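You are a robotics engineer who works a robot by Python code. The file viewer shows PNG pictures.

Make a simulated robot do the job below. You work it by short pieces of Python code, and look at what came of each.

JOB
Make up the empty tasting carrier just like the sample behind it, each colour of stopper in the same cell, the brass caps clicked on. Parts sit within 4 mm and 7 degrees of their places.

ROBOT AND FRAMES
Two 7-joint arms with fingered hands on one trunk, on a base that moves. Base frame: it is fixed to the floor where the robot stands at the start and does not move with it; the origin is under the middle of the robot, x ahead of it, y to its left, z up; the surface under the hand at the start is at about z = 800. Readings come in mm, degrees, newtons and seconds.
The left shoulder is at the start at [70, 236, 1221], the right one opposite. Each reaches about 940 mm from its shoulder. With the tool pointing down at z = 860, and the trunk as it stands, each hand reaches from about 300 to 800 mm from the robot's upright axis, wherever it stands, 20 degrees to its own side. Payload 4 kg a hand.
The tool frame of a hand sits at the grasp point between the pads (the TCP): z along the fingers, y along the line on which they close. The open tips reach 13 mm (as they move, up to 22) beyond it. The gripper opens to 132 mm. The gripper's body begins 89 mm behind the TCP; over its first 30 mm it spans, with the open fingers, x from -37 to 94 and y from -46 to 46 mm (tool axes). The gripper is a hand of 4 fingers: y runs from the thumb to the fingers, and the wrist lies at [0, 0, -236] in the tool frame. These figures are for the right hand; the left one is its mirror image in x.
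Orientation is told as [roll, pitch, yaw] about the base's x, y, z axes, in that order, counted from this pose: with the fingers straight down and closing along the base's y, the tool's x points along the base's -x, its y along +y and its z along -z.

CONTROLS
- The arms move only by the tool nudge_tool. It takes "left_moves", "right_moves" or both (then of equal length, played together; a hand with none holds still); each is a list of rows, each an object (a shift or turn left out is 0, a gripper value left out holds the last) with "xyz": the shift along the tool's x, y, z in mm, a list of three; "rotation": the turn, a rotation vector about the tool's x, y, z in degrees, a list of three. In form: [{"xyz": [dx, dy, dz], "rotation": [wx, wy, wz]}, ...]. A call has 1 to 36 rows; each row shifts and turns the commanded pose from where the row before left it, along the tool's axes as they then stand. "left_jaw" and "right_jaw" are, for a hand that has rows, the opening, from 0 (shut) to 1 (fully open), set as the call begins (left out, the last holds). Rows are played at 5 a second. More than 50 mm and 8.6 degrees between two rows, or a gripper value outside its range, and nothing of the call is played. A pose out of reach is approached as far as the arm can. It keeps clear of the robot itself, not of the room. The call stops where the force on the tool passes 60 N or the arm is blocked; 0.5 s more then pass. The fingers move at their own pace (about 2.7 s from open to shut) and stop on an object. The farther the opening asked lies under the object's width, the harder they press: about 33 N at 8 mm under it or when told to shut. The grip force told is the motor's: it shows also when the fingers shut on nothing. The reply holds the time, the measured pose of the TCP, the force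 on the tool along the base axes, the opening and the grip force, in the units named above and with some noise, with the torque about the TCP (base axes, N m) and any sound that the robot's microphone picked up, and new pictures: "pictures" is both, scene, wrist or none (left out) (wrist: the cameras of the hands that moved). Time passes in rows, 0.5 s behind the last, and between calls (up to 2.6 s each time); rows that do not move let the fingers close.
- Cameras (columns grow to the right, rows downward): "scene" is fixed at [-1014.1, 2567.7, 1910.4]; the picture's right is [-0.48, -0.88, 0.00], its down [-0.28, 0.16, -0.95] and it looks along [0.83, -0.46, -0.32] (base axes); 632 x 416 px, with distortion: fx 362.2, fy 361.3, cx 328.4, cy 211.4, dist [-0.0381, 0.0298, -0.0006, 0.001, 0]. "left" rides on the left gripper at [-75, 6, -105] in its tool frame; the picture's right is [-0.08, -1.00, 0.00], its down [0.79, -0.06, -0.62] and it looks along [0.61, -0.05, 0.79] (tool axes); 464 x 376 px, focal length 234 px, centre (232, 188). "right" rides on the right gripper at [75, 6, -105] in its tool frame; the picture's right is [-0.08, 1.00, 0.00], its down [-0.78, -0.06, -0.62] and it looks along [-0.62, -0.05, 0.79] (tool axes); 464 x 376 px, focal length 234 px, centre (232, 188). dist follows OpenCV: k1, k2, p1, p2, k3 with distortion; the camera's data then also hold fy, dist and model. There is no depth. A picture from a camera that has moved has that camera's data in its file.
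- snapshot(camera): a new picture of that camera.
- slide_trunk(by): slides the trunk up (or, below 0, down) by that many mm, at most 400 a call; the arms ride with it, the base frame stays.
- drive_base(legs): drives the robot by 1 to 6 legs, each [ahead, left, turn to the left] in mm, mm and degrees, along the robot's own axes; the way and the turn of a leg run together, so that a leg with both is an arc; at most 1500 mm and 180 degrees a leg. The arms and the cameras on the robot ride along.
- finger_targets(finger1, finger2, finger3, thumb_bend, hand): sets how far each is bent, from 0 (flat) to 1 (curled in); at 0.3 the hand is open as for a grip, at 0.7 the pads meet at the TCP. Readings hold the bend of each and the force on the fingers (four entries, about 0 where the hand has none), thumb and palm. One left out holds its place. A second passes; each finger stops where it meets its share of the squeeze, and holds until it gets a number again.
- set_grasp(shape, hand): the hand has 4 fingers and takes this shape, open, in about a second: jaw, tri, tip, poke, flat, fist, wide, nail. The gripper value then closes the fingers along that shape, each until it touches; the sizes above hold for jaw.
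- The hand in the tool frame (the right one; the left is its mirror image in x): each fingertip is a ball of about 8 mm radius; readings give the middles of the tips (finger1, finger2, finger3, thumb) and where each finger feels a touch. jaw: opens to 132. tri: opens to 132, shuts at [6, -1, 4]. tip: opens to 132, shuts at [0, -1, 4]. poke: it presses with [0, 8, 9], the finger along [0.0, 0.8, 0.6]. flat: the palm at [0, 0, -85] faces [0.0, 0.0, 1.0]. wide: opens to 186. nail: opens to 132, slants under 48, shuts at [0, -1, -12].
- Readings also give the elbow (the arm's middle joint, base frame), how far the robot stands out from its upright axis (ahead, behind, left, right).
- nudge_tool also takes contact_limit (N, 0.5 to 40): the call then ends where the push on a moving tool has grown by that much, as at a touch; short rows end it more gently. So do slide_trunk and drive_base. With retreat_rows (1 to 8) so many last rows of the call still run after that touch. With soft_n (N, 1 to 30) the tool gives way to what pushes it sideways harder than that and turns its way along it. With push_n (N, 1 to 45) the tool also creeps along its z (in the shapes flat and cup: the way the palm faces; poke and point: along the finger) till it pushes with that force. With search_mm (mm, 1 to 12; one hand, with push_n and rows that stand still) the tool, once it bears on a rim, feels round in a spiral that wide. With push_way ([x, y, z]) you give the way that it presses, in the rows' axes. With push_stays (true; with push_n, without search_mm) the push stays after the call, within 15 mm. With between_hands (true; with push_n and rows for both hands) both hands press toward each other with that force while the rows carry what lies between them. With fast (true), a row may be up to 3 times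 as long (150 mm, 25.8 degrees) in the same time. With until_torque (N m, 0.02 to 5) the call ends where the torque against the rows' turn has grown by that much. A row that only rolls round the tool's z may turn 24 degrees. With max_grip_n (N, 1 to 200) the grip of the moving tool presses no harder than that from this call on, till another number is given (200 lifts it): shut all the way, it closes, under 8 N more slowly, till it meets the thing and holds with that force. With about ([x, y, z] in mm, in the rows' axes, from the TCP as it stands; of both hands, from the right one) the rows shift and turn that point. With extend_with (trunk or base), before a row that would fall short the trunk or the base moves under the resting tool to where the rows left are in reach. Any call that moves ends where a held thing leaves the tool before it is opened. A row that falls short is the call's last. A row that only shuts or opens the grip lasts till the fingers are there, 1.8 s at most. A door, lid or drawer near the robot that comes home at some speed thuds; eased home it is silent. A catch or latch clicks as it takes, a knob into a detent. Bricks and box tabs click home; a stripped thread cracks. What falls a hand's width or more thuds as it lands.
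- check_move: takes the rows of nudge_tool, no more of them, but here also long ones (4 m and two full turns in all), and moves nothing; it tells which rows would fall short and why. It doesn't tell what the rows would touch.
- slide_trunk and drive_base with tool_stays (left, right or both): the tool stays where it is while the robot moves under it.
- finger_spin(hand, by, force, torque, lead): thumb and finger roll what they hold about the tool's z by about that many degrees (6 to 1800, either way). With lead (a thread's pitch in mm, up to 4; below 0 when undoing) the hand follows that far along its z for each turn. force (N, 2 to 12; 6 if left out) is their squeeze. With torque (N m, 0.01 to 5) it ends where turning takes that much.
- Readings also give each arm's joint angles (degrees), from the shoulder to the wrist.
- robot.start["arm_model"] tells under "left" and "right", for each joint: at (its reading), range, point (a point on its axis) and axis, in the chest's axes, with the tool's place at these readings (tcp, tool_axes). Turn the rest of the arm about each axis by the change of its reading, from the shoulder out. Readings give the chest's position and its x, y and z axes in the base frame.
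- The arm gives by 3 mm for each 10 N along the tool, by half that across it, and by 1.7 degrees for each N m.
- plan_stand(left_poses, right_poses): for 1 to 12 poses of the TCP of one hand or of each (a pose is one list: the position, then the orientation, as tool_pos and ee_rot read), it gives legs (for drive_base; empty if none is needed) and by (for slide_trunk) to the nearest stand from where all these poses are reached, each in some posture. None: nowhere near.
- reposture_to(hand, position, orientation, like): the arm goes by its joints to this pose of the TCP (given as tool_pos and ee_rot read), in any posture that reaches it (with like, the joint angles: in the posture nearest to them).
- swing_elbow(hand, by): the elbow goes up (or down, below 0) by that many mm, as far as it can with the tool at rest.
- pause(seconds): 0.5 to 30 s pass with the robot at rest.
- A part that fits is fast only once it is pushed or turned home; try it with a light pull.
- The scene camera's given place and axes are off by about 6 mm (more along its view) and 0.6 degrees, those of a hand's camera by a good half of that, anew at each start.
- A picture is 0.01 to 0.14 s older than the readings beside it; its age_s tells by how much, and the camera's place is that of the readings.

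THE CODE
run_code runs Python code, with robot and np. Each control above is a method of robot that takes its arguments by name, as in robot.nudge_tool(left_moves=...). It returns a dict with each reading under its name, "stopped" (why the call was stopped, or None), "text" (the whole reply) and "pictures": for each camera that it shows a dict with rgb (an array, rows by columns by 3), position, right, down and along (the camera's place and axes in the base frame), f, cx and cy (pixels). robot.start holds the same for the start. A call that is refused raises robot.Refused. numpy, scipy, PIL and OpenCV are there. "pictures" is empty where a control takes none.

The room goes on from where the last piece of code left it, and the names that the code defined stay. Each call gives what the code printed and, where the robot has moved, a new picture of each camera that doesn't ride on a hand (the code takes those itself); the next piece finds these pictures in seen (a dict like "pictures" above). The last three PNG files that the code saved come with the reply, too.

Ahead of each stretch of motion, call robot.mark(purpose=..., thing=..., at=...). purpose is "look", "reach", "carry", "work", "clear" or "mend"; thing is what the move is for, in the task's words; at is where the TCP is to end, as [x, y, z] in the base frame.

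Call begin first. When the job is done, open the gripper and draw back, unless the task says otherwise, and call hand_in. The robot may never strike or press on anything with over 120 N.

Request:
begin()

```text
The code runs in /workdir/runs/start0.
t: 0.0
left_tool_pos: [555.8, 60.8, 1054.1]
left_ee_rot: [0.2, 0.2, 0.0]
left_contact_force: [-0.5, -1.1, 0.0]
left_torque: [0.01, -0.01, 0.01]
left_grip_width: 131.9
left_grasp_force: 0.1
left_shape: jaw
left_bend: [0.3, 0.3, 0.3, 0.3]
left_finger forces: [0.1, 0.0, 0.1, 0.0, 0.0, 0.0]
left_fingertips: [[-23.1, 74.2, 5.9], [0.1, 73.6, 5.7], [22.7, 73.5, 4.4], [0.2, -75.6, 3.9]]
left_joint angles: [118.0, 14.5, -106.2, 85.3, -83.7, 27.5, -111.4]
left_elbow: [376.2, 292.2, 1378.2]
right_tool_pos: [390.3, -403.1, 1123.6]
right_ee_rot: [0.1, 0.2, 0.1]
right_contact_force: [0.3, -1.1, -0.3]
right_torque: [-0.01, 0.0, 0.0]
right_grip_width: 132.0
right_grasp_force: 0.0
right_shape: jaw
right_bend: [0.3, 0.3, 0.3, 0.3]
right_finger forces: [0.0, 0.1, 0.1, 0.0, 0.0, 0.0]
right_fingertips: [[22.9, 74.0, 4.4], [0.4, 74.2, 5.0], [-23.0, 74.1, 5.0], [-0.3, -75.2, 3.3]]
right_joint angles: [-0.8, 130.7, 14.4, 121.0, -75.7, 40.3, 42.0]
right_elbow: [104.5, -493.4, 1451.9]
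trunk travel left (down, up): [-700.0, 240.0]
robot x, y, heading: [0.3, -3.0, -0.1]
stands out: [657.0, 288.0, 366.0, 580.0]
chest position: [3.4, -1.0, 1219.8]
chest axes: [[1.0, 0.0, -0.0031], [0.0, 1.0, 0.0012], [0.0031, -0.0012, 1.0]]
at 0 s; pictures: scene
```

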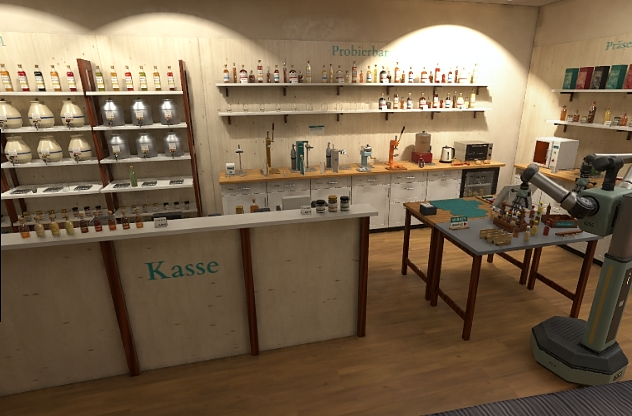

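```python
from PIL import Image
import cv2, json
print(robot.start.keys())
def save(pic,name,scale=2,crop=None):
    im=pic['rgb']
    if crop: im=im[crop[1]:crop[3],crop[0]:crop[2]]
    im=cv2.resize(im,None,fx=scale,fy=scale,interpolation=cv2.INTER_CUBIC)
    Image.fromarray(im).save(name)
L=robot.snapshot(camera='left'); R=robot.snapshot(camera='right'); S=robot.snapshot(camera='scene')
print(L.keys())
for k,v in L['pictures']['left'].items():
    if k!='rgb': print(k,v)
save(L['pictures']['left'],'l.png',2.5);save(R['pictures']['right'],'r.png',2.5);save(S['pictures']['scene'],'s.png',6,(420,160,620,290))
print(robot.start['arm_model'])
```

```text
dict_keys(['stopped', 'text', 't', 'left_tool_pos', 'left_ee_rot', 'left_contact_force', 'left_torque', 'left_grip_width', 'left_grasp_force', 'left_shape', 'left_bend', 'left_finger forces', 'left_fingertips', 'left_joint angles', 'left_elbow', 'right_tool_pos', 'right_ee_rot', 'right_contact_force', 'right_torque', 'right_grip_width', 'right_grasp_force', 'right_shape', 'right_bend', 'right_finger forces', 'right_fingertips', 'right_joint angles', 'right_elbow', 'trunk travel left (down, up)', 'robot x, y, heading', 'stands out', 'chest position', 'chest axes', 'pictures', 'arm_model'])
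dict_keys(['stopped', 'text', 'taken', 'pictures'])
position [ 631.    67.2 1156.8]
right [ 7.78e-02 -9.97e-01 -5.00e-04]
down [-0.7838 -0.0614  0.6179]
along [-0.6161 -0.0478 -0.7862]
f 233.7
cx 232.0
cy 188.0
age_s 0.046
{'left': {'at': [117.96, 14.45, -106.21, 85.34, -83.69, 27.52, -111.44], 'range': [[-66.0, 170.0], [-23.0, 147.0], [-147.0, 147.0], [2.0, 144.0], [-84.0, 84.0], [-115.0, 115.0], [-172.0, 172.0]], 'point': [[66.2, 163.8, 0.3], [66.2, 237.0, 0.2], [155.2, 263.1, 47.8], [373.6, 294.7, 154.6], [514.6, 50.9, 142.8], [548.7, 64.1, 73.3], [549.0, 64.0, 18.3]], 'axis': [[0.0, -1.0, 0.0012], [-0.4717, 0.0011, 0.8818], [-0.8539, -0.2501, -0.4564], [0.3915, 0.2692, -0.8799], [-0.8232, -0.3249, -0.4656], [-0.3657, 0.9307, -0.0028], [-0.0048, 0.0012, 1.0]], 'slides': [False, False, False, False, False, False, False], 'tcp': [549.9, 63.8, -163.0], 'tool_axes': [[-1.0, -0.0002, -0.0048], [-0.0002, 1.0, -0.0012], [0.0048, -0.0012, -1.0]]}, 'right': {'at': [-0.84, 130.69, 14.38, 121.0, -75.7, 40.33, 41.99], 'range': [[-66.0, 170.0], [-23.0, 147.0], [-147.0, 147.0], [2.0, 144.0], [-84.0, 84.0], [-115.0, 115.0], [-172.0, 172.0]], 'point': [[66.2, -160.8, 0.7], [66.2, -234.0, 0.8], [67.0, -312.9, 68.8], [99.3, -492.0, 233.1], [347.2, -361.5, 201.8], [381.5, -399.4, 142.2], [381.8, -399.5, 87.2]], 'axis': [[0.0, -1.0, 0.0012], [-0.9999, 0.0, 0.0116], [0.0076, -0.7574, 0.6529], [-0.2398, 0.6325, 0.7365], [0.5065, -0.5657, 0.6507], [0.7433, 0.6689, 0.0029], [0.0052, -0.0015, -1.0]], 'slides': [False, False, False, False, False, False, False], 'tcp': [382.8, -399.7, -94.2], 'tool_axes': [[-1.0, 0.0001, -0.0052], [0.0001, 1.0, -0.0015], [0.0052, -0.0015, -1.0]]}}
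at 0 s; pictures: l.png, r.png, s.png
```

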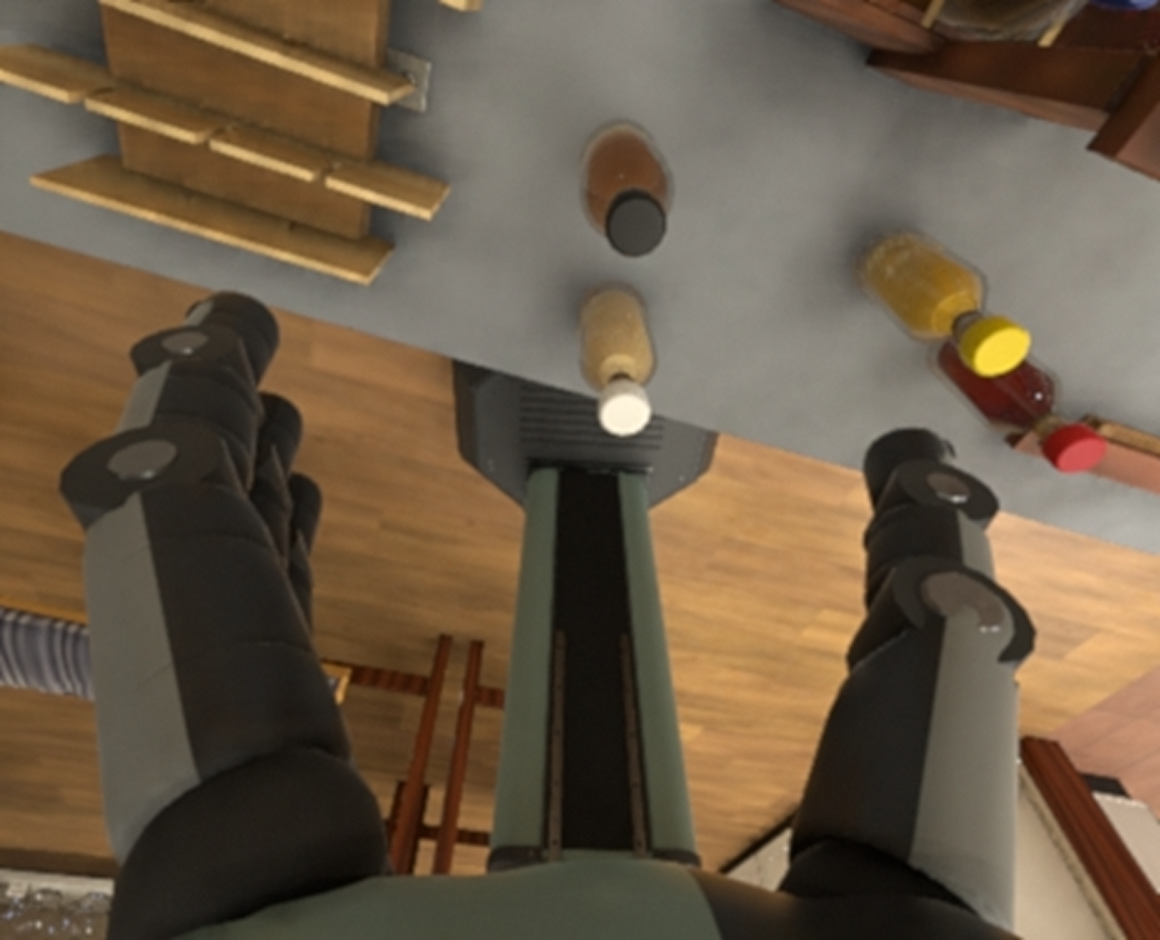

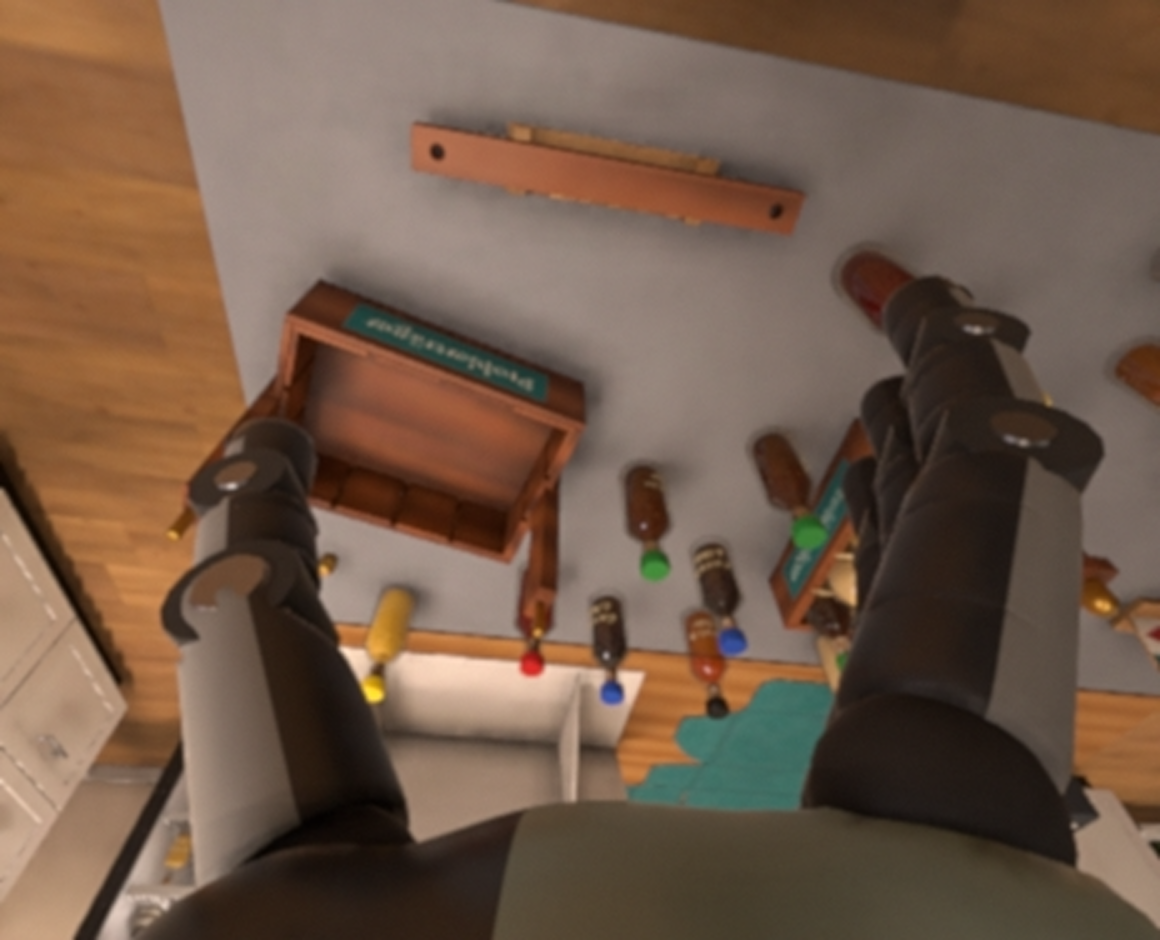

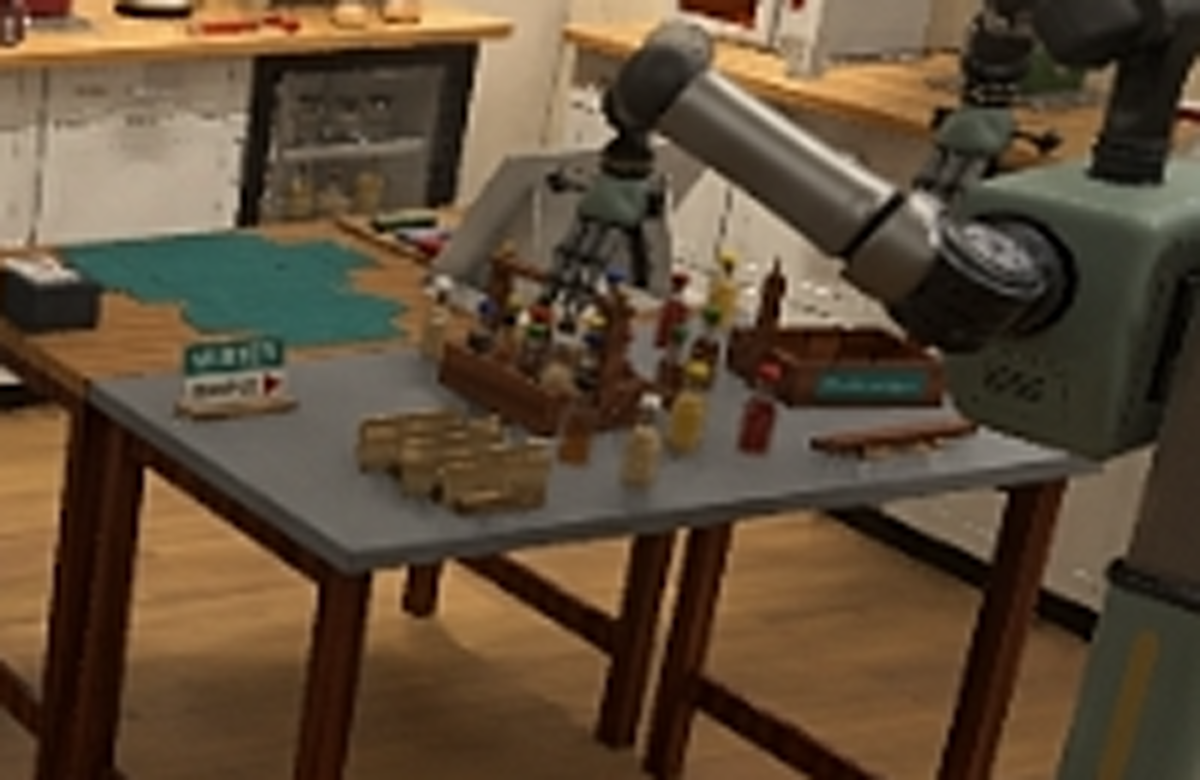

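```python
from scipy.spatial.transform import Rotation as Rot
np.set_printoptions(precision=1,suppress=True,linewidth=160)
def ray(p,u,v):
    d=np.array(p['along'])+np.array(p['right'])*(u-p['cx'])/p['f']+np.array(p['down'])*(v-p['cy'])/p['f']
    return np.array(p['position'],float),d
def onz(p,u,v,z):
    o,d=ray(p,u,v); return o+d*(z-o[2])/d[2]
def proj(p,X):
    X=np.asarray(X,float)-np.array(p['position'])
    a=X@np.array(p['along'])
    return np.stack([p['cx']+p['f']*(X@np.array(p['right']))/a,p['cy']+p['f']*(X@np.array(p['down']))/a],-1)
def ortho(p,x0,x1,y0,y1,z,s=2,name=None,grid=50):
    # top view: up=+x, left=+y
    xs=np.arange(x1,x0,-1/s); ys=np.arange(y1,y0,-1/s)
    X,Y=np.meshgrid(xs,ys,indexing='ij')
    P=np.stack([X,Y,np.full_like(X,z)],-1)
    uv=proj(p,P).astype(np.float32)
    im=cv2.remap(p['rgb'],uv[...,0],uv[...,1],cv2.INTER_CUBIC)
    if grid:
        for x in np.arange(np.ceil(x0/grid)*grid,x1,grid):
            r=int((x1-x)*s); cv2.line(im,(0,r),(12,r),(0,255,255),1); cv2.putText(im,str(int(x)),(14,r+4),0,0.4,(0,255,255),1)
            for y in np.arange(np.ceil(y0/grid)*grid,y1,grid):
                cv2.circle(im,(int((y1-y)*s),r),1,(0,255,255),-1)
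        for y in np.arange(np.ceil(y0/grid)*grid,y1,grid):
            c=int((y1-y)*s); cv2.line(im,(c,0),(c,12),(0,255,255),1); cv2.putText(im,str(int(y)),(c-12,24),0,0.4,(0,255,255),1)
    if name: Image.fromarray(im).save(name)
    return im
L0=L['pictures']['left'];R0=R['pictures']['right'];S0=S['pictures']['scene']
print({k:v for k,v in R0.items() if k!='rgb'})
print({k:v for k,v in S0.items() if k!='rgb'})
ortho(R0,200,1100,-800,300,800,1,'a.png');ortho(L0,200,700,-400,500,800,1.3,'b.png')
save(R0,'r.png',5,(40,90,260,300))
```

```text
{'position': array([ 315.5, -397.1, 1225.5]), 'right': array([0.1, 1. , 0. ]), 'down': array([ 0.8, -0.1,  0.6]), 'along': array([ 0.6, -0. , -0.8]), 'f': 233.7, 'cx': 232.0, 'cy': 188.0, 'age_s': 0.018}
{'position': array([-1014.1,  2567.7,  1910.4]), 'right': array([-0.5, -0.9,  0. ]), 'down': array([-0.3,  0.2, -0.9]), 'along': array([ 0.8, -0.5, -0.3]), 'f': 362.2, 'cx': 328.4, 'cy': 211.4, 'fy': 361.3, 'dist': array([-0.,  0., -0.,  0.,  0.]), 'model': 'radial', 'age_s': 0.048}
at 0 s; pictures: a.png, b.png, r.png
```

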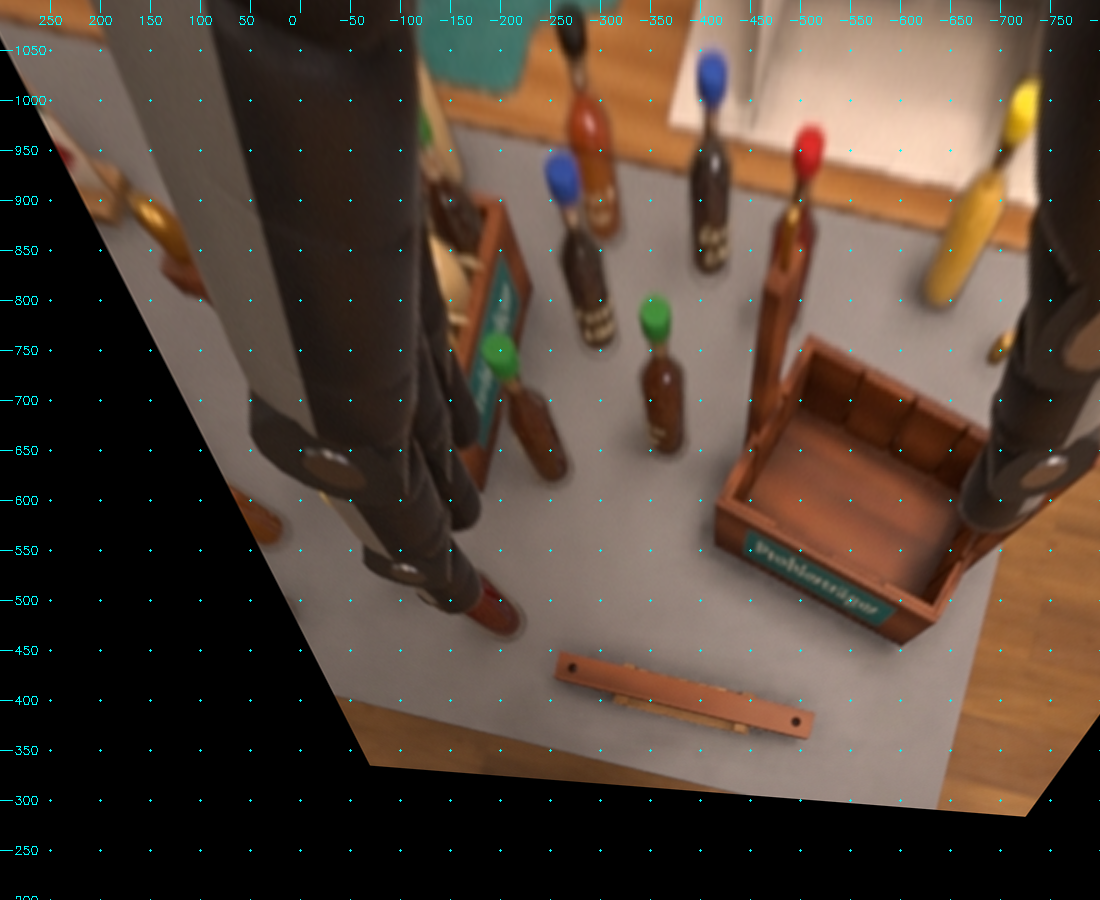

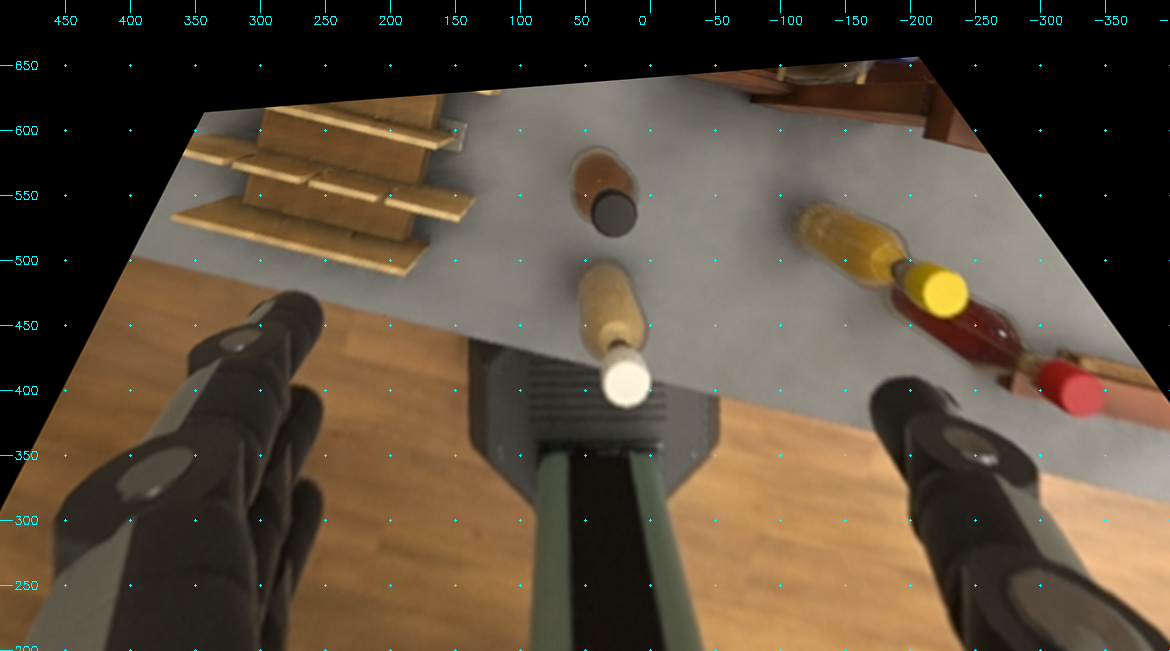

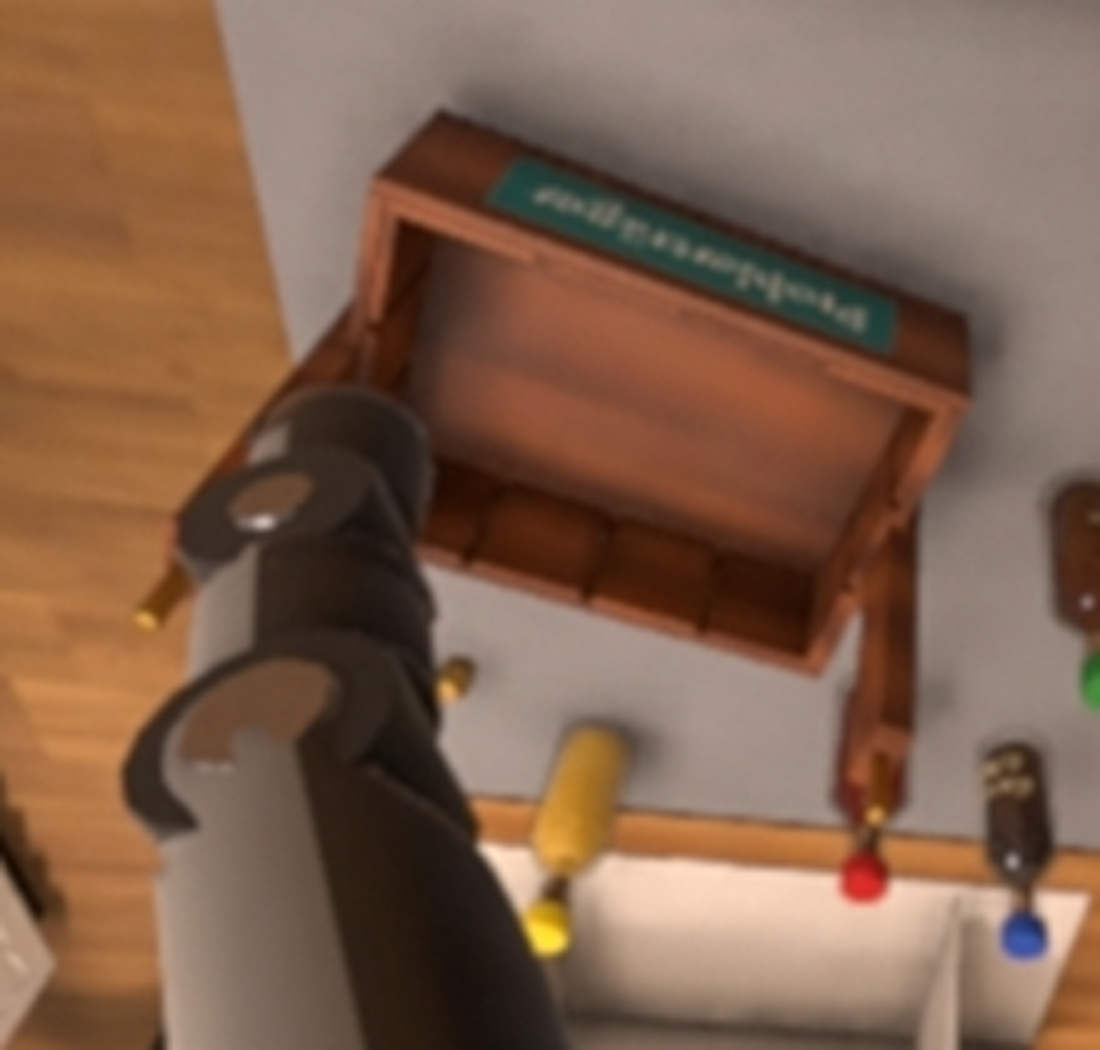

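```python
import time
np.set_printoptions(precision=3,suppress=True,linewidth=160)
print({k:v for k,v in R0.items() if k!='rgb'})
def sray(u,v):
    K=np.array([[S0['f'],0,S0['cx']],[0,S0['fy'],S0['cy']],[0,0,1]])
    n=cv2.undistortPoints(np.array([[[u,v]]],float),K,np.array(S0['dist'],float))[0,0]
    return np.array(S0['position'],float),np.array(S0['along'])+n[0]*np.array(S0['right'])+n[1]*np.array(S0['down'])
def tri(rays):
    A=np.zeros((3,3));b=np.zeros(3)
    for o,d in rays:
        d=d/np.linalg.norm(d);M=np.eye(3)-np.outer(d,d);A+=M;b+=M@o
    X=np.linalg.solve(A,b)
    return X,[round(float(np.linalg.norm(np.cross(X-o,d/np.linalg.norm(d)))),1) for o,d in rays]
print('red stopper',tri([ray(L0,1075/2.5,447/2.5),sray(420+768/6,160+368/6)]))
print('yellow',tri([ray(L0,997/2.5,347/2.5),sray(420+697/6,160+368/6)]))
print('white',tri([ray(L0,624/2.5,412/2.5),sray(420+650/6,160+400/6)]))
print('pin',tri([ray(R0,40+878/5,90+810/5),sray(420+776/6,160+258/6)]))
print('sample cap',tri([ray(R0,1105/2.5,603/2.5),sray(420+612/6,160+280/6)]))
print('yellow far',tri([ray(R0,373/2.5,690/2.5),sray(420+727/6,160+260/6)]))
o,d=sray(420+435/6,160+355/6);print('white far',o+d*(800-o[2])/d[2])
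for nm,u,v in [('corner',350,550),('corner2',90,385),('sign',235,415),('leg',340,570)]:
    o,d=sray(420+u/6,160+v/6);print(nm,o+d*(800-o[2])/d[2])
# average several scene pictures
acc=np.mean([robot.snapshot(camera='scene')['pictures']['scene']['rgb'].astype(float) for i in range(6)],0)
S0a=dict(S0);S0a['rgb']=acc.clip(0,255).astype(np.uint8)
save(S0a,'s.png',10,(465,190,595,255))
save(S0a,'s2.png',4,(390,140,632,400))
```

```text
{'position': array([ 315.5, -397.1, 1225.5]), 'right': array([0.078, 0.997, 0.   ]), 'down': array([ 0.785, -0.061,  0.616]), 'along': array([ 0.615, -0.048, -0.787]), 'f': 233.7, 'cx': 232.0, 'cy': 188.0, 'age_s': 0.018}
red stopper (array([ 470.098, -207.099,  916.791]), [8.1, 8.1])
yellow (array([ 521.582, -136.467,  915.056]), [6.3, 6.3])
white (array([476.766,  31.235, 918.865]), [5.0, 5.0])
pin (array([ 613.948, -446.255,  999.188]), [1.8, 1.8])
sample cap (array([ 625.801, -102.297, 1005.899]), [10.4, 10.4])
yellow far (array([ 782.187, -623.143,  925.658]), [5.2, 5.2])
white far [ 927.679 -174.216  800.   ]
corner [524.636 496.344 800.   ]
corner2 [1085.104  368.308  800.   ]
sign [901.379 276.622 800.   ]
leg [492.894 551.641 800.   ]
at 0 s; pictures: s.png, s2.png
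```

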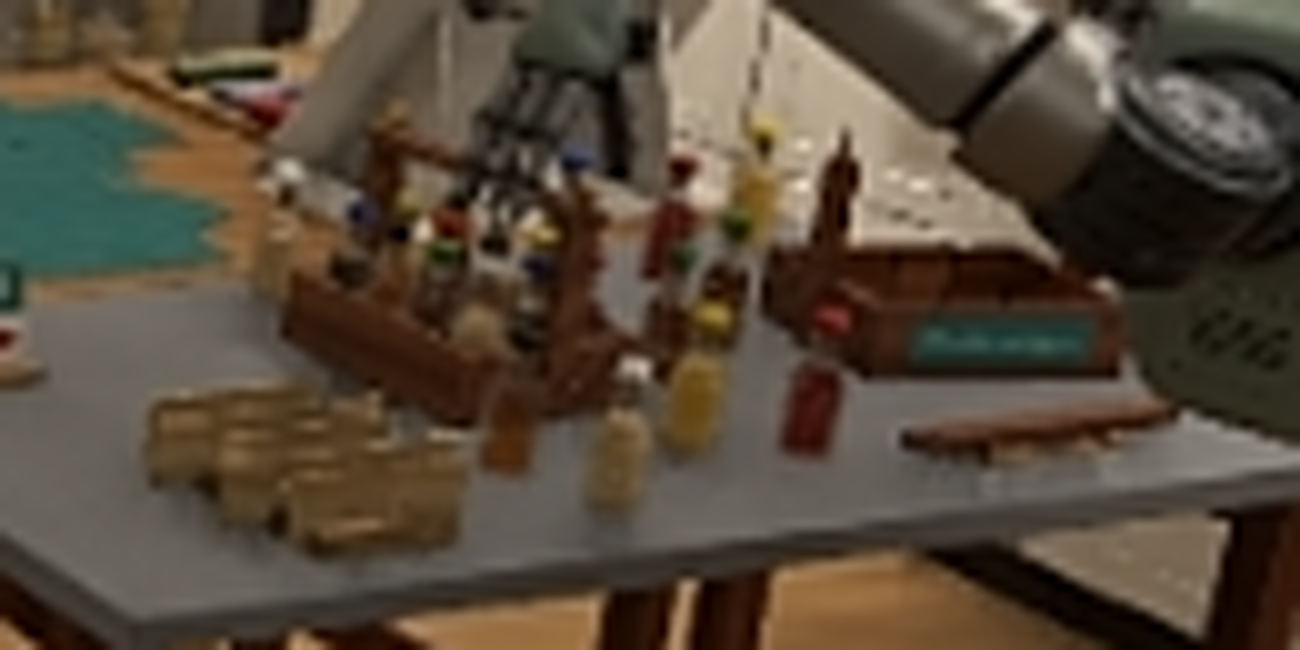

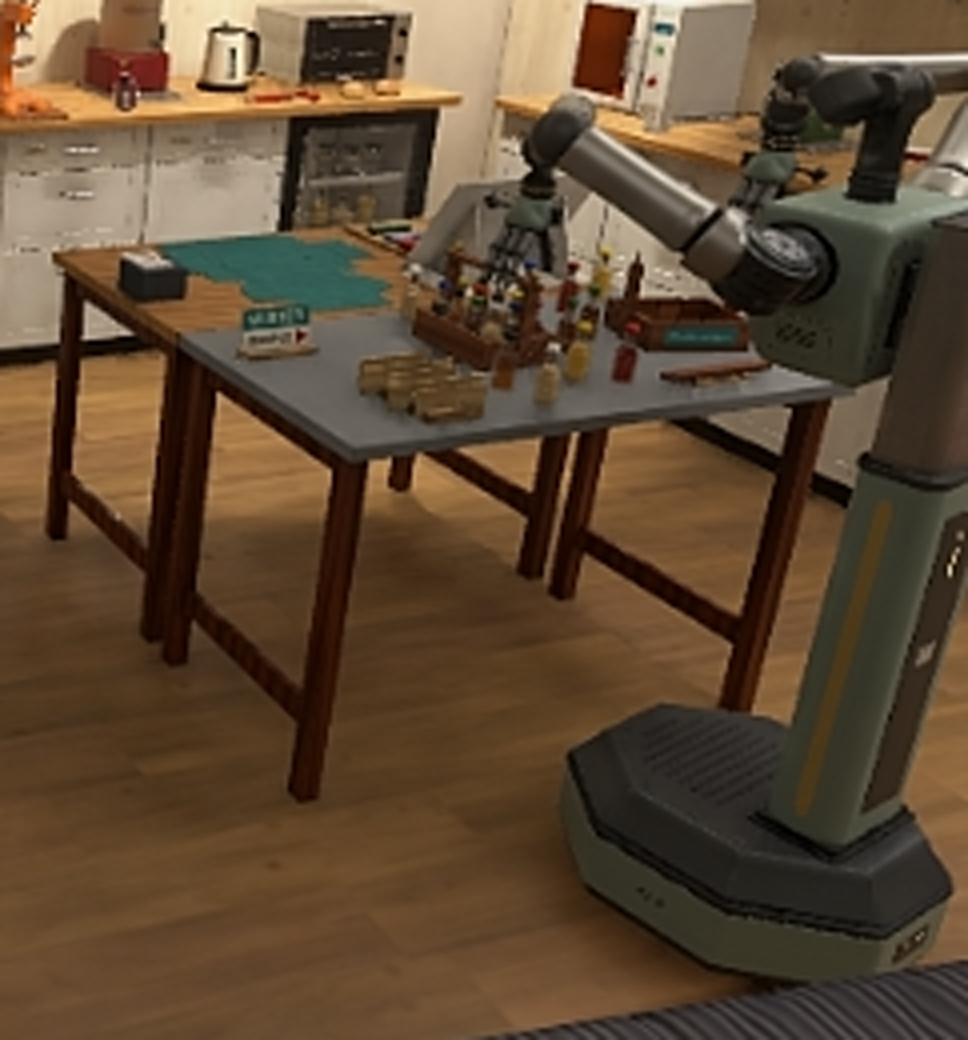

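```python
from scipy.optimize import least_squares
AM=robot.start['arm_model']
R_DOWN=np.diag([-1.,1,-1])
def rpy2R(rpy): return Rot.from_euler('xyz',rpy,degrees=True).as_matrix()@R_DOWN
def R2rpy(Rm): return Rot.from_matrix(Rm@R_DOWN.T).as_euler('xyz',degrees=True)
def fk(hand,q,full=False):
    m=AM[hand];Rm=np.eye(3);t=np.zeros(3);pts=[];axs=[]
    for i in range(7):
        a=np.array(m['axis'][i]);a=a/np.linalg.norm(a);p=np.array(m['point'][i])
        pts.append(Rm@p+t);axs.append(Rm@a)
        r=Rot.from_rotvec(a*np.radians(q[i]-m['at'][i])).as_matrix()
        t=Rm@(p-r@p)+t;Rm=Rm@r
    P=Rm@np.array(m['tcp'])+t;Rt=Rm@np.array(m['tool_axes']).T
    return (P,Rt,np.array(pts),np.array(axs)) if full else (P,Rt)
def chest(x,y,h,z=1220):
    Rc=Rot.from_euler('z',h,degrees=True).as_matrix();return np.array([x,y,z])+Rc@np.array([3,2,0]),Rc
def ik(hand,P,Rt,ch,q0,it=100):
    c,Rc=ch;Pl=Rc.T@(np.array(P)-c);Rl=Rc.T@Rt
    rg=np.array(AM[hand]['range']);q=np.array(q0,float)
    for k in range(it):
        p,r,pts,axs=fk(hand,q,True)
        e=np.r_[Pl-p,300*Rot.from_matrix(Rl@r.T).as_rotvec()]
        if np.linalg.norm(e)<0.3:break
        J=np.r_[np.cross(axs,p-pts).T,300*axs.T]
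        free=np.ones(7,bool)
        for _ in range(4):
            Jf=J*free
            dq=np.degrees(Jf.T@np.linalg.solve(Jf@Jf.T+100*np.eye(6),e))
            bad=((q<=rg[:,0]+1)&(dq<0))|((q>=rg[:,1]-1)&(dq>0))
            if not (bad&free).any():break
            free&=~bad
        dq*=min(1,8/max(1e-9,abs(dq).max()))
        q=np.clip(q+dq,rg[:,0]+1,rg[:,1]-1)
    return q,float(np.linalg.norm(e))
qL=robot.start['left_joint angles'];qR=robot.start['right_joint angles']
for h,q in(('left',qL),('right',qR)):
    P,Rt,pts,axs=fk(h,q,True);print(P,np.linalg.norm(np.diff(pts,axis=0),axis=1))
T={'rack':(560,240,860),'rack2':(680,220,860),'w1':(478,32,910),'k1':(565,38,910),'y1':(522,-136,910),'r1':(475,-207,910),'g1':(635,-250,910),'g2':(665,-365,910),'b1':(770,-298,910),'b2':(845,-410,910),'k2':(880,-305,910),'r2':(790,-485,910),'y2':(800,-635,910),'w2':(930,-170,910),'cap':(745,-700,810),'bar':(410,-385,820),'car':(590,-540,870),'carhi':(590,-540,1080),'postR':(530,-650,1020)}
for st in [(150,-250,-13),(200,-250,-13),(250,-280,-13),(250,-250,-25),(200,-200,-25)]:
    for z in (1220,1120):
      ch=chest(*st,z)
      for h,q in(('left',qL),('right',qR)):
        print(st,z,h,[k for k,v in T.items() if ik(h,v,rpy2R([0,0,30 if h=='left' else 0]),ch,q)[1]<2])
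```

```text
[ 550.4     64.141 -162.448] [ 73.2   104.25  245.16  281.884  78.532  55.001]
[ 383.012 -399.735  -93.866] [ 73.2   104.163 245.183 281.894  78.518  55.001]
(150, -250, -13) 1220 left ['rack', 'rack2', 'k1', 'y1', 'r1', 'g1', 'g2', 'b1', 'bar']
(150, -250, -13) 1220 right ['carhi', 'postR']
(150, -250, -13) 1120 left ['g1', 'g2', 'b1', 'bar']
(150, -250, -13) 1120 right ['car', 'postR']
(200, -250, -13) 1220 left ['rack', 'rack2', 'g1', 'g2', 'b1', 'b2', 'k2', 'w2', 'bar', 'car']
(200, -250, -13) 1220 right ['car', 'carhi', 'postR']
(200, -250, -13) 1120 left ['g1', 'g2', 'b1', 'b2', 'k2', 'w2', 'bar', 'car']
(200, -250, -13) 1120 right ['car', 'carhi', 'postR']
(250, -280, -13) 1220 left ['rack', 'rack2', 'g1', 'g2', 'b1', 'b2', 'k2', 'r2', 'w2', 'bar', 'car', 'carhi']
(250, -280, -13) 1220 right ['car', 'carhi', 'postR']
(250, -280, -13) 1120 left ['rack', 'g1', 'g2', 'b1', 'b2', 'k2', 'r2', 'w2', 'bar', 'car', 'carhi']
(250, -280, -13) 1120 right ['cap', 'car', 'carhi', 'postR']
(250, -250, -25) 1220 left ['rack', 'rack2', 'g1', 'g2', 'b1', 'b2', 'k2', 'r2', 'w2', 'bar', 'car', 'carhi']
(250, -250, -25) 1220 right ['postR']
(250, -250, -25) 1120 left ['rack', 'rack2', 'g1', 'g2', 'b1', 'b2', 'k2', 'r2', 'w2', 'bar', 'car', 'carhi']
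(250, -250, -25) 1120 right ['postR']
(200, -200, -25) 1220 left ['rack', 'rack2', 'g1', 'g2', 'b1', 'b2', 'k2', 'r2', 'w2', 'bar', 'car', 'carhi']
(200, -200, -25) 1220 right ['postR']
(200, -200, -25) 1120 left ['rack', 'g1', 'g2', 'b1', 'b2', 'k2', 'r2', 'w2', 'bar', 'car', 'carhi']
(200, -200, -25) 1120 right ['postR']
at 0 s; pictures: none, as the robot has not moved
```

```python
def rodb(a,th):
    K=np.array([[0,-a[2],a[1]],[a[2],0,-a[0]],[-a[1],a[0],0]])
    return np.eye(3)+np.sin(th)[:,None,None]*K+(1-np.cos(th))[:,None,None]*(K@K)
def fkb(hand,Q):
    m=AM[hand];n=len(Q);Rm=np.tile(np.eye(3),(n,1,1));t=np.zeros((n,3));pts=[];axs=[]
    for i in range(7):
        a=np.array(m['axis'][i]);a=a/np.linalg.norm(a);p=np.array(m['point'][i])
        pts.append(Rm@p+t);axs.append(Rm@a)
        r=rodb(a,np.radians(Q[:,i]-m['at'][i]))
        t=np.einsum('nij,nj->ni',Rm,p-r@p)+t;Rm=Rm@r
    return Rm@np.array(m['tcp'])+t,Rm@np.array(m['tool_axes']).T,np.stack(pts,1),np.stack(axs,1)
def ikb(hand,Pl,Rl,Q,it=60,marg=1):
    rg=np.array(AM[hand]['range']);Q=Q.copy();lo=rg[:,0]+marg;hi=rg[:,1]-marg
    for k in range(it):
        p,r,pts,axs=fkb(hand,Q)
        e=np.c_[Pl-p,300*Rot.from_matrix(Rl@r.transpose(0,2,1)).as_rotvec()]
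        J=np.concatenate([np.cross(axs,p[:,None]-pts),300*axs],2).transpose(0,2,1)
        free=np.ones(Q.shape,bool)
        for _ in range(3):
            Jf=J*free[:,None,:]
            dq=np.degrees(np.einsum('nij,ni->nj',Jf,np.linalg.solve(Jf@Jf.transpose(0,2,1)+100*np.eye(6),e[...,None])[...,0]))
            free&=~(((Q<=lo)&(dq<0))|((Q>=hi)&(dq>0)))
        dq*=np.minimum(1,15/np.maximum(1e-9,abs(dq).max(1)))[:,None]
        Q=np.clip(Q+dq,lo,hi)
    return Q,np.linalg.norm(e,axis=1),pts
rng=np.random.default_rng(0)
def sols(hand,P,Rt,ch,n=60):
    c,Rc=ch;rg=np.array(AM[hand]['range'])
    Q,e,pts=ikb(hand,Rc.T@(np.array(P)-c),Rc.T@Rt,rng.uniform(rg[:,0],rg[:,1],(n,7)))
    ok=e<1;return Q[ok],pts[ok]
np.set_printoptions(precision=0,suppress=True,linewidth=180)
for P in [(500,236,900),(400,236,900),(600,0,900),(700,236,900),(500,-200,900)]:
    Q,pts=sols('left',P,rpy2R([0,0,60]),chest(0,0,0),100)
    print(P,len(Q))
    o=np.argsort(pts[:,3,1])
    for i in o[::max(1,len(o)//8)]: print('  ',Q[i],pts[i,3])
```

```text
(500, 236, 900) 26
   [ 125.   32. -142.  111.  -51.   16.  -49.] [330. 407. 153.]
   [-57. 146.  41. 111. -54.  15. -50.] [331. 414. 143.]
   [-57. 146.  41. 111. -54.  15. -50.] [331. 414. 143.]
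   [-57. 146.  41. 111. -54.  15. -50.] [331. 414. 143.]
   [ 119.   37. -133.  110.  -60.   13.  -52.] [331. 429. 122.]
   [-65. 141.  53. 110. -65.  11. -54.] [331. 438. 104.]
   [ 109.   42. -118.  109.  -72.    9.  -56.] [332. 450.  76.]
   [ 100.   45. -105.  107.  -81.    4.  -58.] [332. 460.  37.]
   [  97.   45. -101.  107.  -83.    3.  -58.] [332. 461.  27.]
(400, 236, 900) 26
   [-46. 146.  30. 132. -45.   8. -38.] [298. 419. 187.]
   [-46. 146.  30. 132. -45.   8. -38.] [298. 419. 187.]
   [ 131.   38. -145.  132.  -50.    7.  -39.] [298. 437. 167.]
   [-52. 139.  40. 131. -55.   7. -40.] [299. 450. 150.]
   [-59. 134.  49. 131. -63.   5. -41.] [299. 469. 118.]
   [-65. 131.  57. 131. -69.   4. -42.] [299. 481.  90.]
   [ 108.   51. -114.  130.  -75.    3.  -43.] [298. 489.  64.]
   [  99.   53. -103.  130.  -82.    1.  -44.] [298. 496.  31.]
   [  98.   53. -102.  130.  -83.    1.  -44.] [298. 496.  28.]
(600, 0, 900) 18
   [ 117.  -10. -146.   75.  -34.   40.  -28.] [379. 162. 135.]
   [ 117.  -10. -146.   75.  -34.   40.  -28.] [379. 162. 135.]
   [ 117.  -10. -146.   75.  -34.   40.  -28.] [379. 162. 135.]
   [ 111.   -5. -133.   71.  -53.   33.  -41.] [395. 186. 106.]
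   [ 103.   -1. -118.   66.  -69.   23.  -52.] [407. 204.  66.]
   [  99.    0. -110.   63.  -76.   17.  -57.] [411. 210.  45.]
   [  98.    0. -108.   63.  -78.   16.  -57.] [412. 210.  42.]
   [  94.    1. -101.   60.  -83.    9.  -61.] [413. 213.  22.]
   [  94.    1. -101.   60.  -83.    9.  -61.] [413. 213.  22.]
(700, 236, 900) 46
   [101. -12. 133.  45.  67.  36.  24.] [408. 190.  49.]
   [106. -10. 146.  52.  53.  44.  11.] [404. 193.  74.]
   [106. -10. 146.  52.  53.  44.  11.] [404. 193.  74.]
   [  52.   -3.    9.   61.  -23. -114.  168.] [ 358.  226. -190.]
   [  51.    0.   -1.   62.    2. -113.  149.] [ 355.  237. -196.]
   [  51.    1.   -3.   62.    6. -113.  146.] [ 355.  238. -195.]
   [  94.   10. -111.   30.  -83.   19.  -99.] [413. 269.  12.]
   [  97.   11. -120.   37.  -78.   27.  -93.] [412. 276.  26.]
   [  98.   11. -123.   39.  -75.   30.  -91.] [411. 278.  31.]
   [ 102.   11. -134.   45.  -67.   37.  -83.] [409. 281.  50.]
(500, -200, 900) 0
at 0 s; pictures: none, as the robot has not moved
```

```python
def reachmap(hand,zrel,xs,ys,yaw,n=12):
    X,Y=np.meshgrid(xs,ys,indexing='ij');P=np.c_[X.ravel(),Y.ravel(),np.full(X.size,zrel)]
    s=1 if hand=='left' else -1
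    base=np.array([[118,14,-106,85,-83,27,-60],[125,32,-142,111,-51,16,-49],[110,-10,-140,70,-40,40,-30],[140,20,-130,110,-50,40,-30]],float) if hand=='left' else np.array([[0,130,14,121,-75,40,42],[-50,140,-40,110,50,15,50],[-30,140,-10,120,0,15,50],[110,0,140,70,40,40,30]],float)
    Q=np.tile(base,(len(P),1));Pl=np.repeat(P,len(base),0)
    Q,e,pts=ikb(hand,Pl,rpy2R([0,0,yaw]),Q,80)
    return (e<1).reshape(len(xs),len(ys),-1).any(2)
xs=np.arange(850,150,-50);ys=np.arange(700,-450,-50)
for zrel in(-500,-400,-320,-220,-120):
    M=reachmap('left',zrel,xs,ys,60)
    print(zrel,'y from 700 to -400')
    for x,r in zip(xs,M):print('%4d'%x,''.join(('#' if a else ('|' if y==0 else '.')) for a,y in zip(r,ys)))
for P in [(500,-236,900),(600,-400,900),(600,0,900),(390,-403,1123)]:
    Q,pts=sols('right',P,rpy2R([0,0,0]),chest(0,0,0),150)
    print(P,len(Q))
    o=np.argsort(Q[:,0])
    for i in o[::max(1,len(o)//8)]: print('  ',Q[i],pts[i,3])
```

```text
-500 y from 700 to -400
 850 ..............|........
 800 ..............|........
 750 ..............|........
 700 ..............|........
 650 .....#########|........
 600 ...#############.......
 550 .################......
 500 ##################.....
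 450 ##################.....
 400 ##################.....
 350 ###################....
 300 ##################.....
 250 ##################.....
 200 ##################.....
-400 y from 700 to -400
 850 ..............|........
 800 ..............|........
 750 ..............|........
 700 .......######.|........
 650 ....###########........
 600 ..##############.......
 550 .################......
 500 ##################.....
 450 ##################.....
 400 ###################....
 350 ###################....
 300 ##################.....
 250 #######.....######.....
 200 ######.......####......
-320 y from 700 to -400
 850 ..............|........
 800 ..............|........
 750 ..............|........
 700 ......#######.|........
 650 ....############.......
 600 ..###############......
 550 .################......
 500 ##################.....
 450 ##################.....
 400 ##..###############....
 350 #####.#############....
 300 #####.......######.....
 250 #####.........####.....
 200 #####.........###......
-220 y from 700 to -400
 850 ..............|........
 800 ..............|........
 750 ..............|........
 700 .......######.|........
 650 ....############.......
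 600 ...##############......
 550 ..###############......
 500 .#################.....
 450 .....#############.....
 400 ......#############....
 350 .......############....
 300 .............######....
 250 ..#...........####.....
 200 ..#...........|###.....
-120 y from 700 to -400
 850 ..............|........
 800 ..............|........
 750 ..............|........
 700 ..............|........
 650 .......########........
 600 .....###########.......
 550 .....############......
 500 ......############.....
 450 .......###########.....
 400 .......############....
 350 ........###########....
 300 ............#######....
 250 .............######....
 200 ..............#####....
(500, -236, 900) 51
   [-65. 140.  53. 110. -65.  11.  65.] [ 328. -440.  103.]
   [-62. 142.  48. 110. -61.  13.  67.] [ 328. -432.  119.]
   [-56. 146.  39. 111. -52.  16.  70.] [ 328. -412.  148.]
   [-56. 146.  39. 111. -52.  16.  70.] [ 328. -412.  148.]
   [-56. 146.  39. 111. -52.  16.  70.] [ 328. -412.  148.]
   [  97.   46. -102.  107.  -82.    3.   61.] [ 328. -462.   30.]
   [  99.   46. -104.  107.  -81.    4.   61.] [ 328. -461.   35.]
   [ 113.   41. -124.  109.  -67.   10.   65.] [ 328. -444.   94.]
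   [ 126.   31. -146.  111.  -47.   17.   71.] [ 327. -399.  163.]
(600, -400, 900) 73
   [-65. 140.  40.  77. -61.  25.  35.] [ 327. -444.   97.]
   [-61. 143.  31.  79. -53.  29.  40.] [ 330. -432.  116.]
   [-59. 146.  23.  81. -46.  32.  44.] [ 332. -418.  131.]
   [  97.   47. -104.   70.  -83.    7.   23.] [ 323. -469.   24.]
   [  97.   47. -105.   71.  -83.    8.   23.] [ 323. -468.   26.]
   [ 105.   45. -120.   73.  -75.   16.   27.] [ 324. -462.   55.]
   [ 115.   40. -140.   77.  -61.   25.   35.] [ 327. -444.   97.]
   [119.   0. 146.  82.  37.  35.  95.] [ 383. -252.  145.]
   [119.   0. 146.  82.  37.  35.  95.] [ 383. -253.  146.]
(600, 0, 900) 29
   [  94.    2. -101.   62.  -83.    9.   59.] [ 414. -217.   23.]
   [  94.    2. -101.   62.  -83.    9.   59.] [ 414. -217.   23.]
   [  95.    2. -101.   62.  -82.   10.   60.] [ 414. -217.   25.]
   [  96.    2. -103.   62.  -81.   11.   61.] [ 413. -216.   30.]
   [  97.    2. -105.   63.  -80.   13.   61.] [ 413. -216.   33.]
   [  97.    2. -106.   63.  -79.   13.   62.] [ 413. -215.   36.]
   [  98.    2. -108.   64.  -78.   15.   63.] [ 412. -214.   42.]
   [ 100.    1. -112.   65.  -75.   18.   64.] [ 411. -212.   51.]
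   [ 103.    0. -117.   67.  -69.   23.   68.] [ 408. -208.   67.]
   [ 118.   -9. -146.   76.  -34.   39.   91.] [ 380. -164.  137.]
(390, -403, 1123) 51
   [ -5. 126.  21. 119. -83.  38.  40.] [ 113. -509.  210.]
   [ -5. 126.  20. 119. -82.  38.  40.] [ 112. -508.  211.]
   [ -2. 130.  15. 120. -76.  40.  41.] [ 104. -494.  230.]
   [  1. 143.   1. 121. -57.  45.  45.] [  90. -440.  281.]
   [  2. 146.  -1. 122. -53.  46.  46.] [  89. -429.  289.]
   [144. -22. 111. 121.  64.  43.  80.] [ 268. -131.  265.]
   [144. -22. 111. 121.  64.  43.  80.] [ 268. -131.  265.]
   [163. -12. 134. 123.  32.  49.  72.] [ 188. -183.  323.]
   [168.  -7. 142. 123.  19.  50.  68.] [ 160. -213.  336.]
at 0 s; pictures: none, as the robot has not moved
```

```python
np.set_printoptions(precision=1,suppress=True,linewidth=180)
import pickle
ST={'r':robot.start}
PICS={'L0':L0,'R0':R0}
def upd(r,show=True,hands=('left','right')):
    ST['r']=r
    if show:
        print('t',r['t'],'stopped',r['stopped'],'base',r['robot x, y, heading'],'chest',r['chest position'])
        for h in hands:
            print(h,'pos',r[h+'_tool_pos'],'rot',r[h+'_ee_rot'],'F',r[h+'_contact_force'],'T',r[h+'_torque'],'w',r[h+'_grip_width'],'gf',r[h+'_grasp_force'],'q',r[h+'_joint angles'])
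        known=('left_','right_','t:','trunk travel','robot x','stands out','chest ')
        for l in r['text'].split('\n'):
            if not l.startswith(known): print('  >>',l)
    return r
def pose(h):
    r=ST['r'];return np.array(r[h+'_tool_pos'],float),rpy2R(r[h+'_ee_rot'])
def snap(cam,name=None,n=4):
    ps=[robot.snapshot(camera=cam)['pictures'][cam] for i in range(n)]
    p=dict(ps[0]);p['rgb']=np.mean([q['rgb'].astype(float) for q in ps],0).round().clip(0,255).astype(np.uint8)
    for k in('position','right','down','along'):p[k]=np.mean([np.array(q[k],float) for q in ps],0)
    p['cam']=cam
    if name:PICS[name]=p;pickle.dump(PICS,open('pics.pkl','wb'))
    return p
def rows_from(P0,R0_,poses):
    rows=[];P=P0;Rm=R0_
    for Pn,Rn in poses:
        rows.append({'xyz':[float(a) for a in Rm.T@(Pn-P)],'rotation':[float(a) for a in np.degrees(Rot.from_matrix(Rm.T@Rn).as_rotvec())]})
        P,Rm=Pn,Rn
    return rows
def plan(P0,R0_,wps,v=42,w=7.5,blend=40,ease=True,n=None):
    # wps: list of (pos,R); rounded corners, eased ends
    Ps=[P0]+[np.array(p,float) for p,_ in wps];Rs=[R0_]+[r for _,r in wps]
    dP=[];dR=[]
    for i in range(len(Ps)-1):
        rv=Rot.from_matrix(Rs[i+1]@Rs[i].T).as_rotvec()
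        L=max(np.linalg.norm(Ps[i+1]-Ps[i]),np.degrees(np.linalg.norm(rv))*v/w,1e-3);m=max(2,int(L))
        for k in range(m):
            dP.append(Ps[i]+(Ps[i+1]-Ps[i])*k/m);dR.append(Rot.from_rotvec(rv*k/m).as_matrix()@Rs[i])
    dP.append(Ps[-1]);dR.append(Rs[-1]);dP=np.array(dP);N=len(dP)
    if len(wps)>1 and blend>0:
        sm=dP.copy()
        for i in range(N):
            b=int(min(blend,i,N-1-i));sm[i]=dP[i-b:i+b+1].mean(0)
        dP=sm
    if n is None:n=max(1,int(np.ceil((N-1)/v+(1.5 if ease and N>v*0.6 else 0))))
    wt=np.ones(n)
    if ease and n>=4: wt[0]=0.45;wt[-1]=0.35;wt[-2]=0.75 if n>4 else 1
    elif ease and n>=2: wt[-1]=0.6
    s=np.cumsum(wt)/wt.sum()*(N-1)
    out=[]
    for a in s:
        i=min(int(a),N-2);f=a-i
        rv=Rot.from_matrix(dR[i+1]@dR[i].T).as_rotvec()
        out.append((dP[i]*(1-f)+dP[i+1]*f,Rot.from_rotvec(rv*f).as_matrix()@dR[i]))
    return out
def Y(yaw,roll=0,pitch=0): return rpy2R([roll,pitch,yaw])
def go(h,wps,jaw=None,v=42,w=7.5,blend=40,ease=True,check=True,show=True,tail=0,dry=False,**kw):
    P0,R0_=pose(h);rows=rows_from(P0,R0_,plan(P0,R0_,wps,v,w,blend,ease))
    rows+=[{'xyz':[0,0,0]}]*tail
    if dry: print(len(rows),robot.check_move(**{h+'_moves':rows})['text']);return
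    a={h+'_moves':rows}
    if jaw is not None:a[h+'_jaw']=float(jaw)
    return upd(robot.nudge_tool(**a,**kw),show,(h,))
robot.mark(purpose='reach',thing='dividers in the rack',at=[556,61,1154])
upd(robot.slide_trunk(by=100))
L1=snap('left','L1');R1=snap('right','R1')
save(L1,'l.png',2.5);save(R1,'r.png',2.5)
go('left',[((640,130,1150),Y(77))],dry=True)
```

```text
t 1.8 stopped None base [0.3, -3.0, -0.1] chest [5.8, -1.7, 1320.6]
left pos [557.0, 61.1, 1151.7] rot [0.2, 0.3, 0.0] F [0.2, 0.0, 0.3] T [0.0, -0.01, 0.0] w 131.9 gf 0.1 q [117.9, 14.4, -106.2, 85.2, -83.8, 27.5, -111.5]
right pos [390.0, -403.2, 1222.0] rot [0.1, 0.3, 0.1] F [-0.4, 0.1, -0.1] T [0.01, 0.0, -0.04] w 132.0 gf 0.1 q [-0.8, 130.7, 14.3, 120.9, -75.7, 40.5, 41.9]
12 every row is in reach
left fingertips at the last pose, as now bent (base frame): [[571.0, 170.0, 1148.0], [566.0, 148.0, 1148.0], [561.0, 125.0, 1148.0], [712.0, 114.0, 1150.0]]
at 2 s; pictures: scene, l.png, r.png
```

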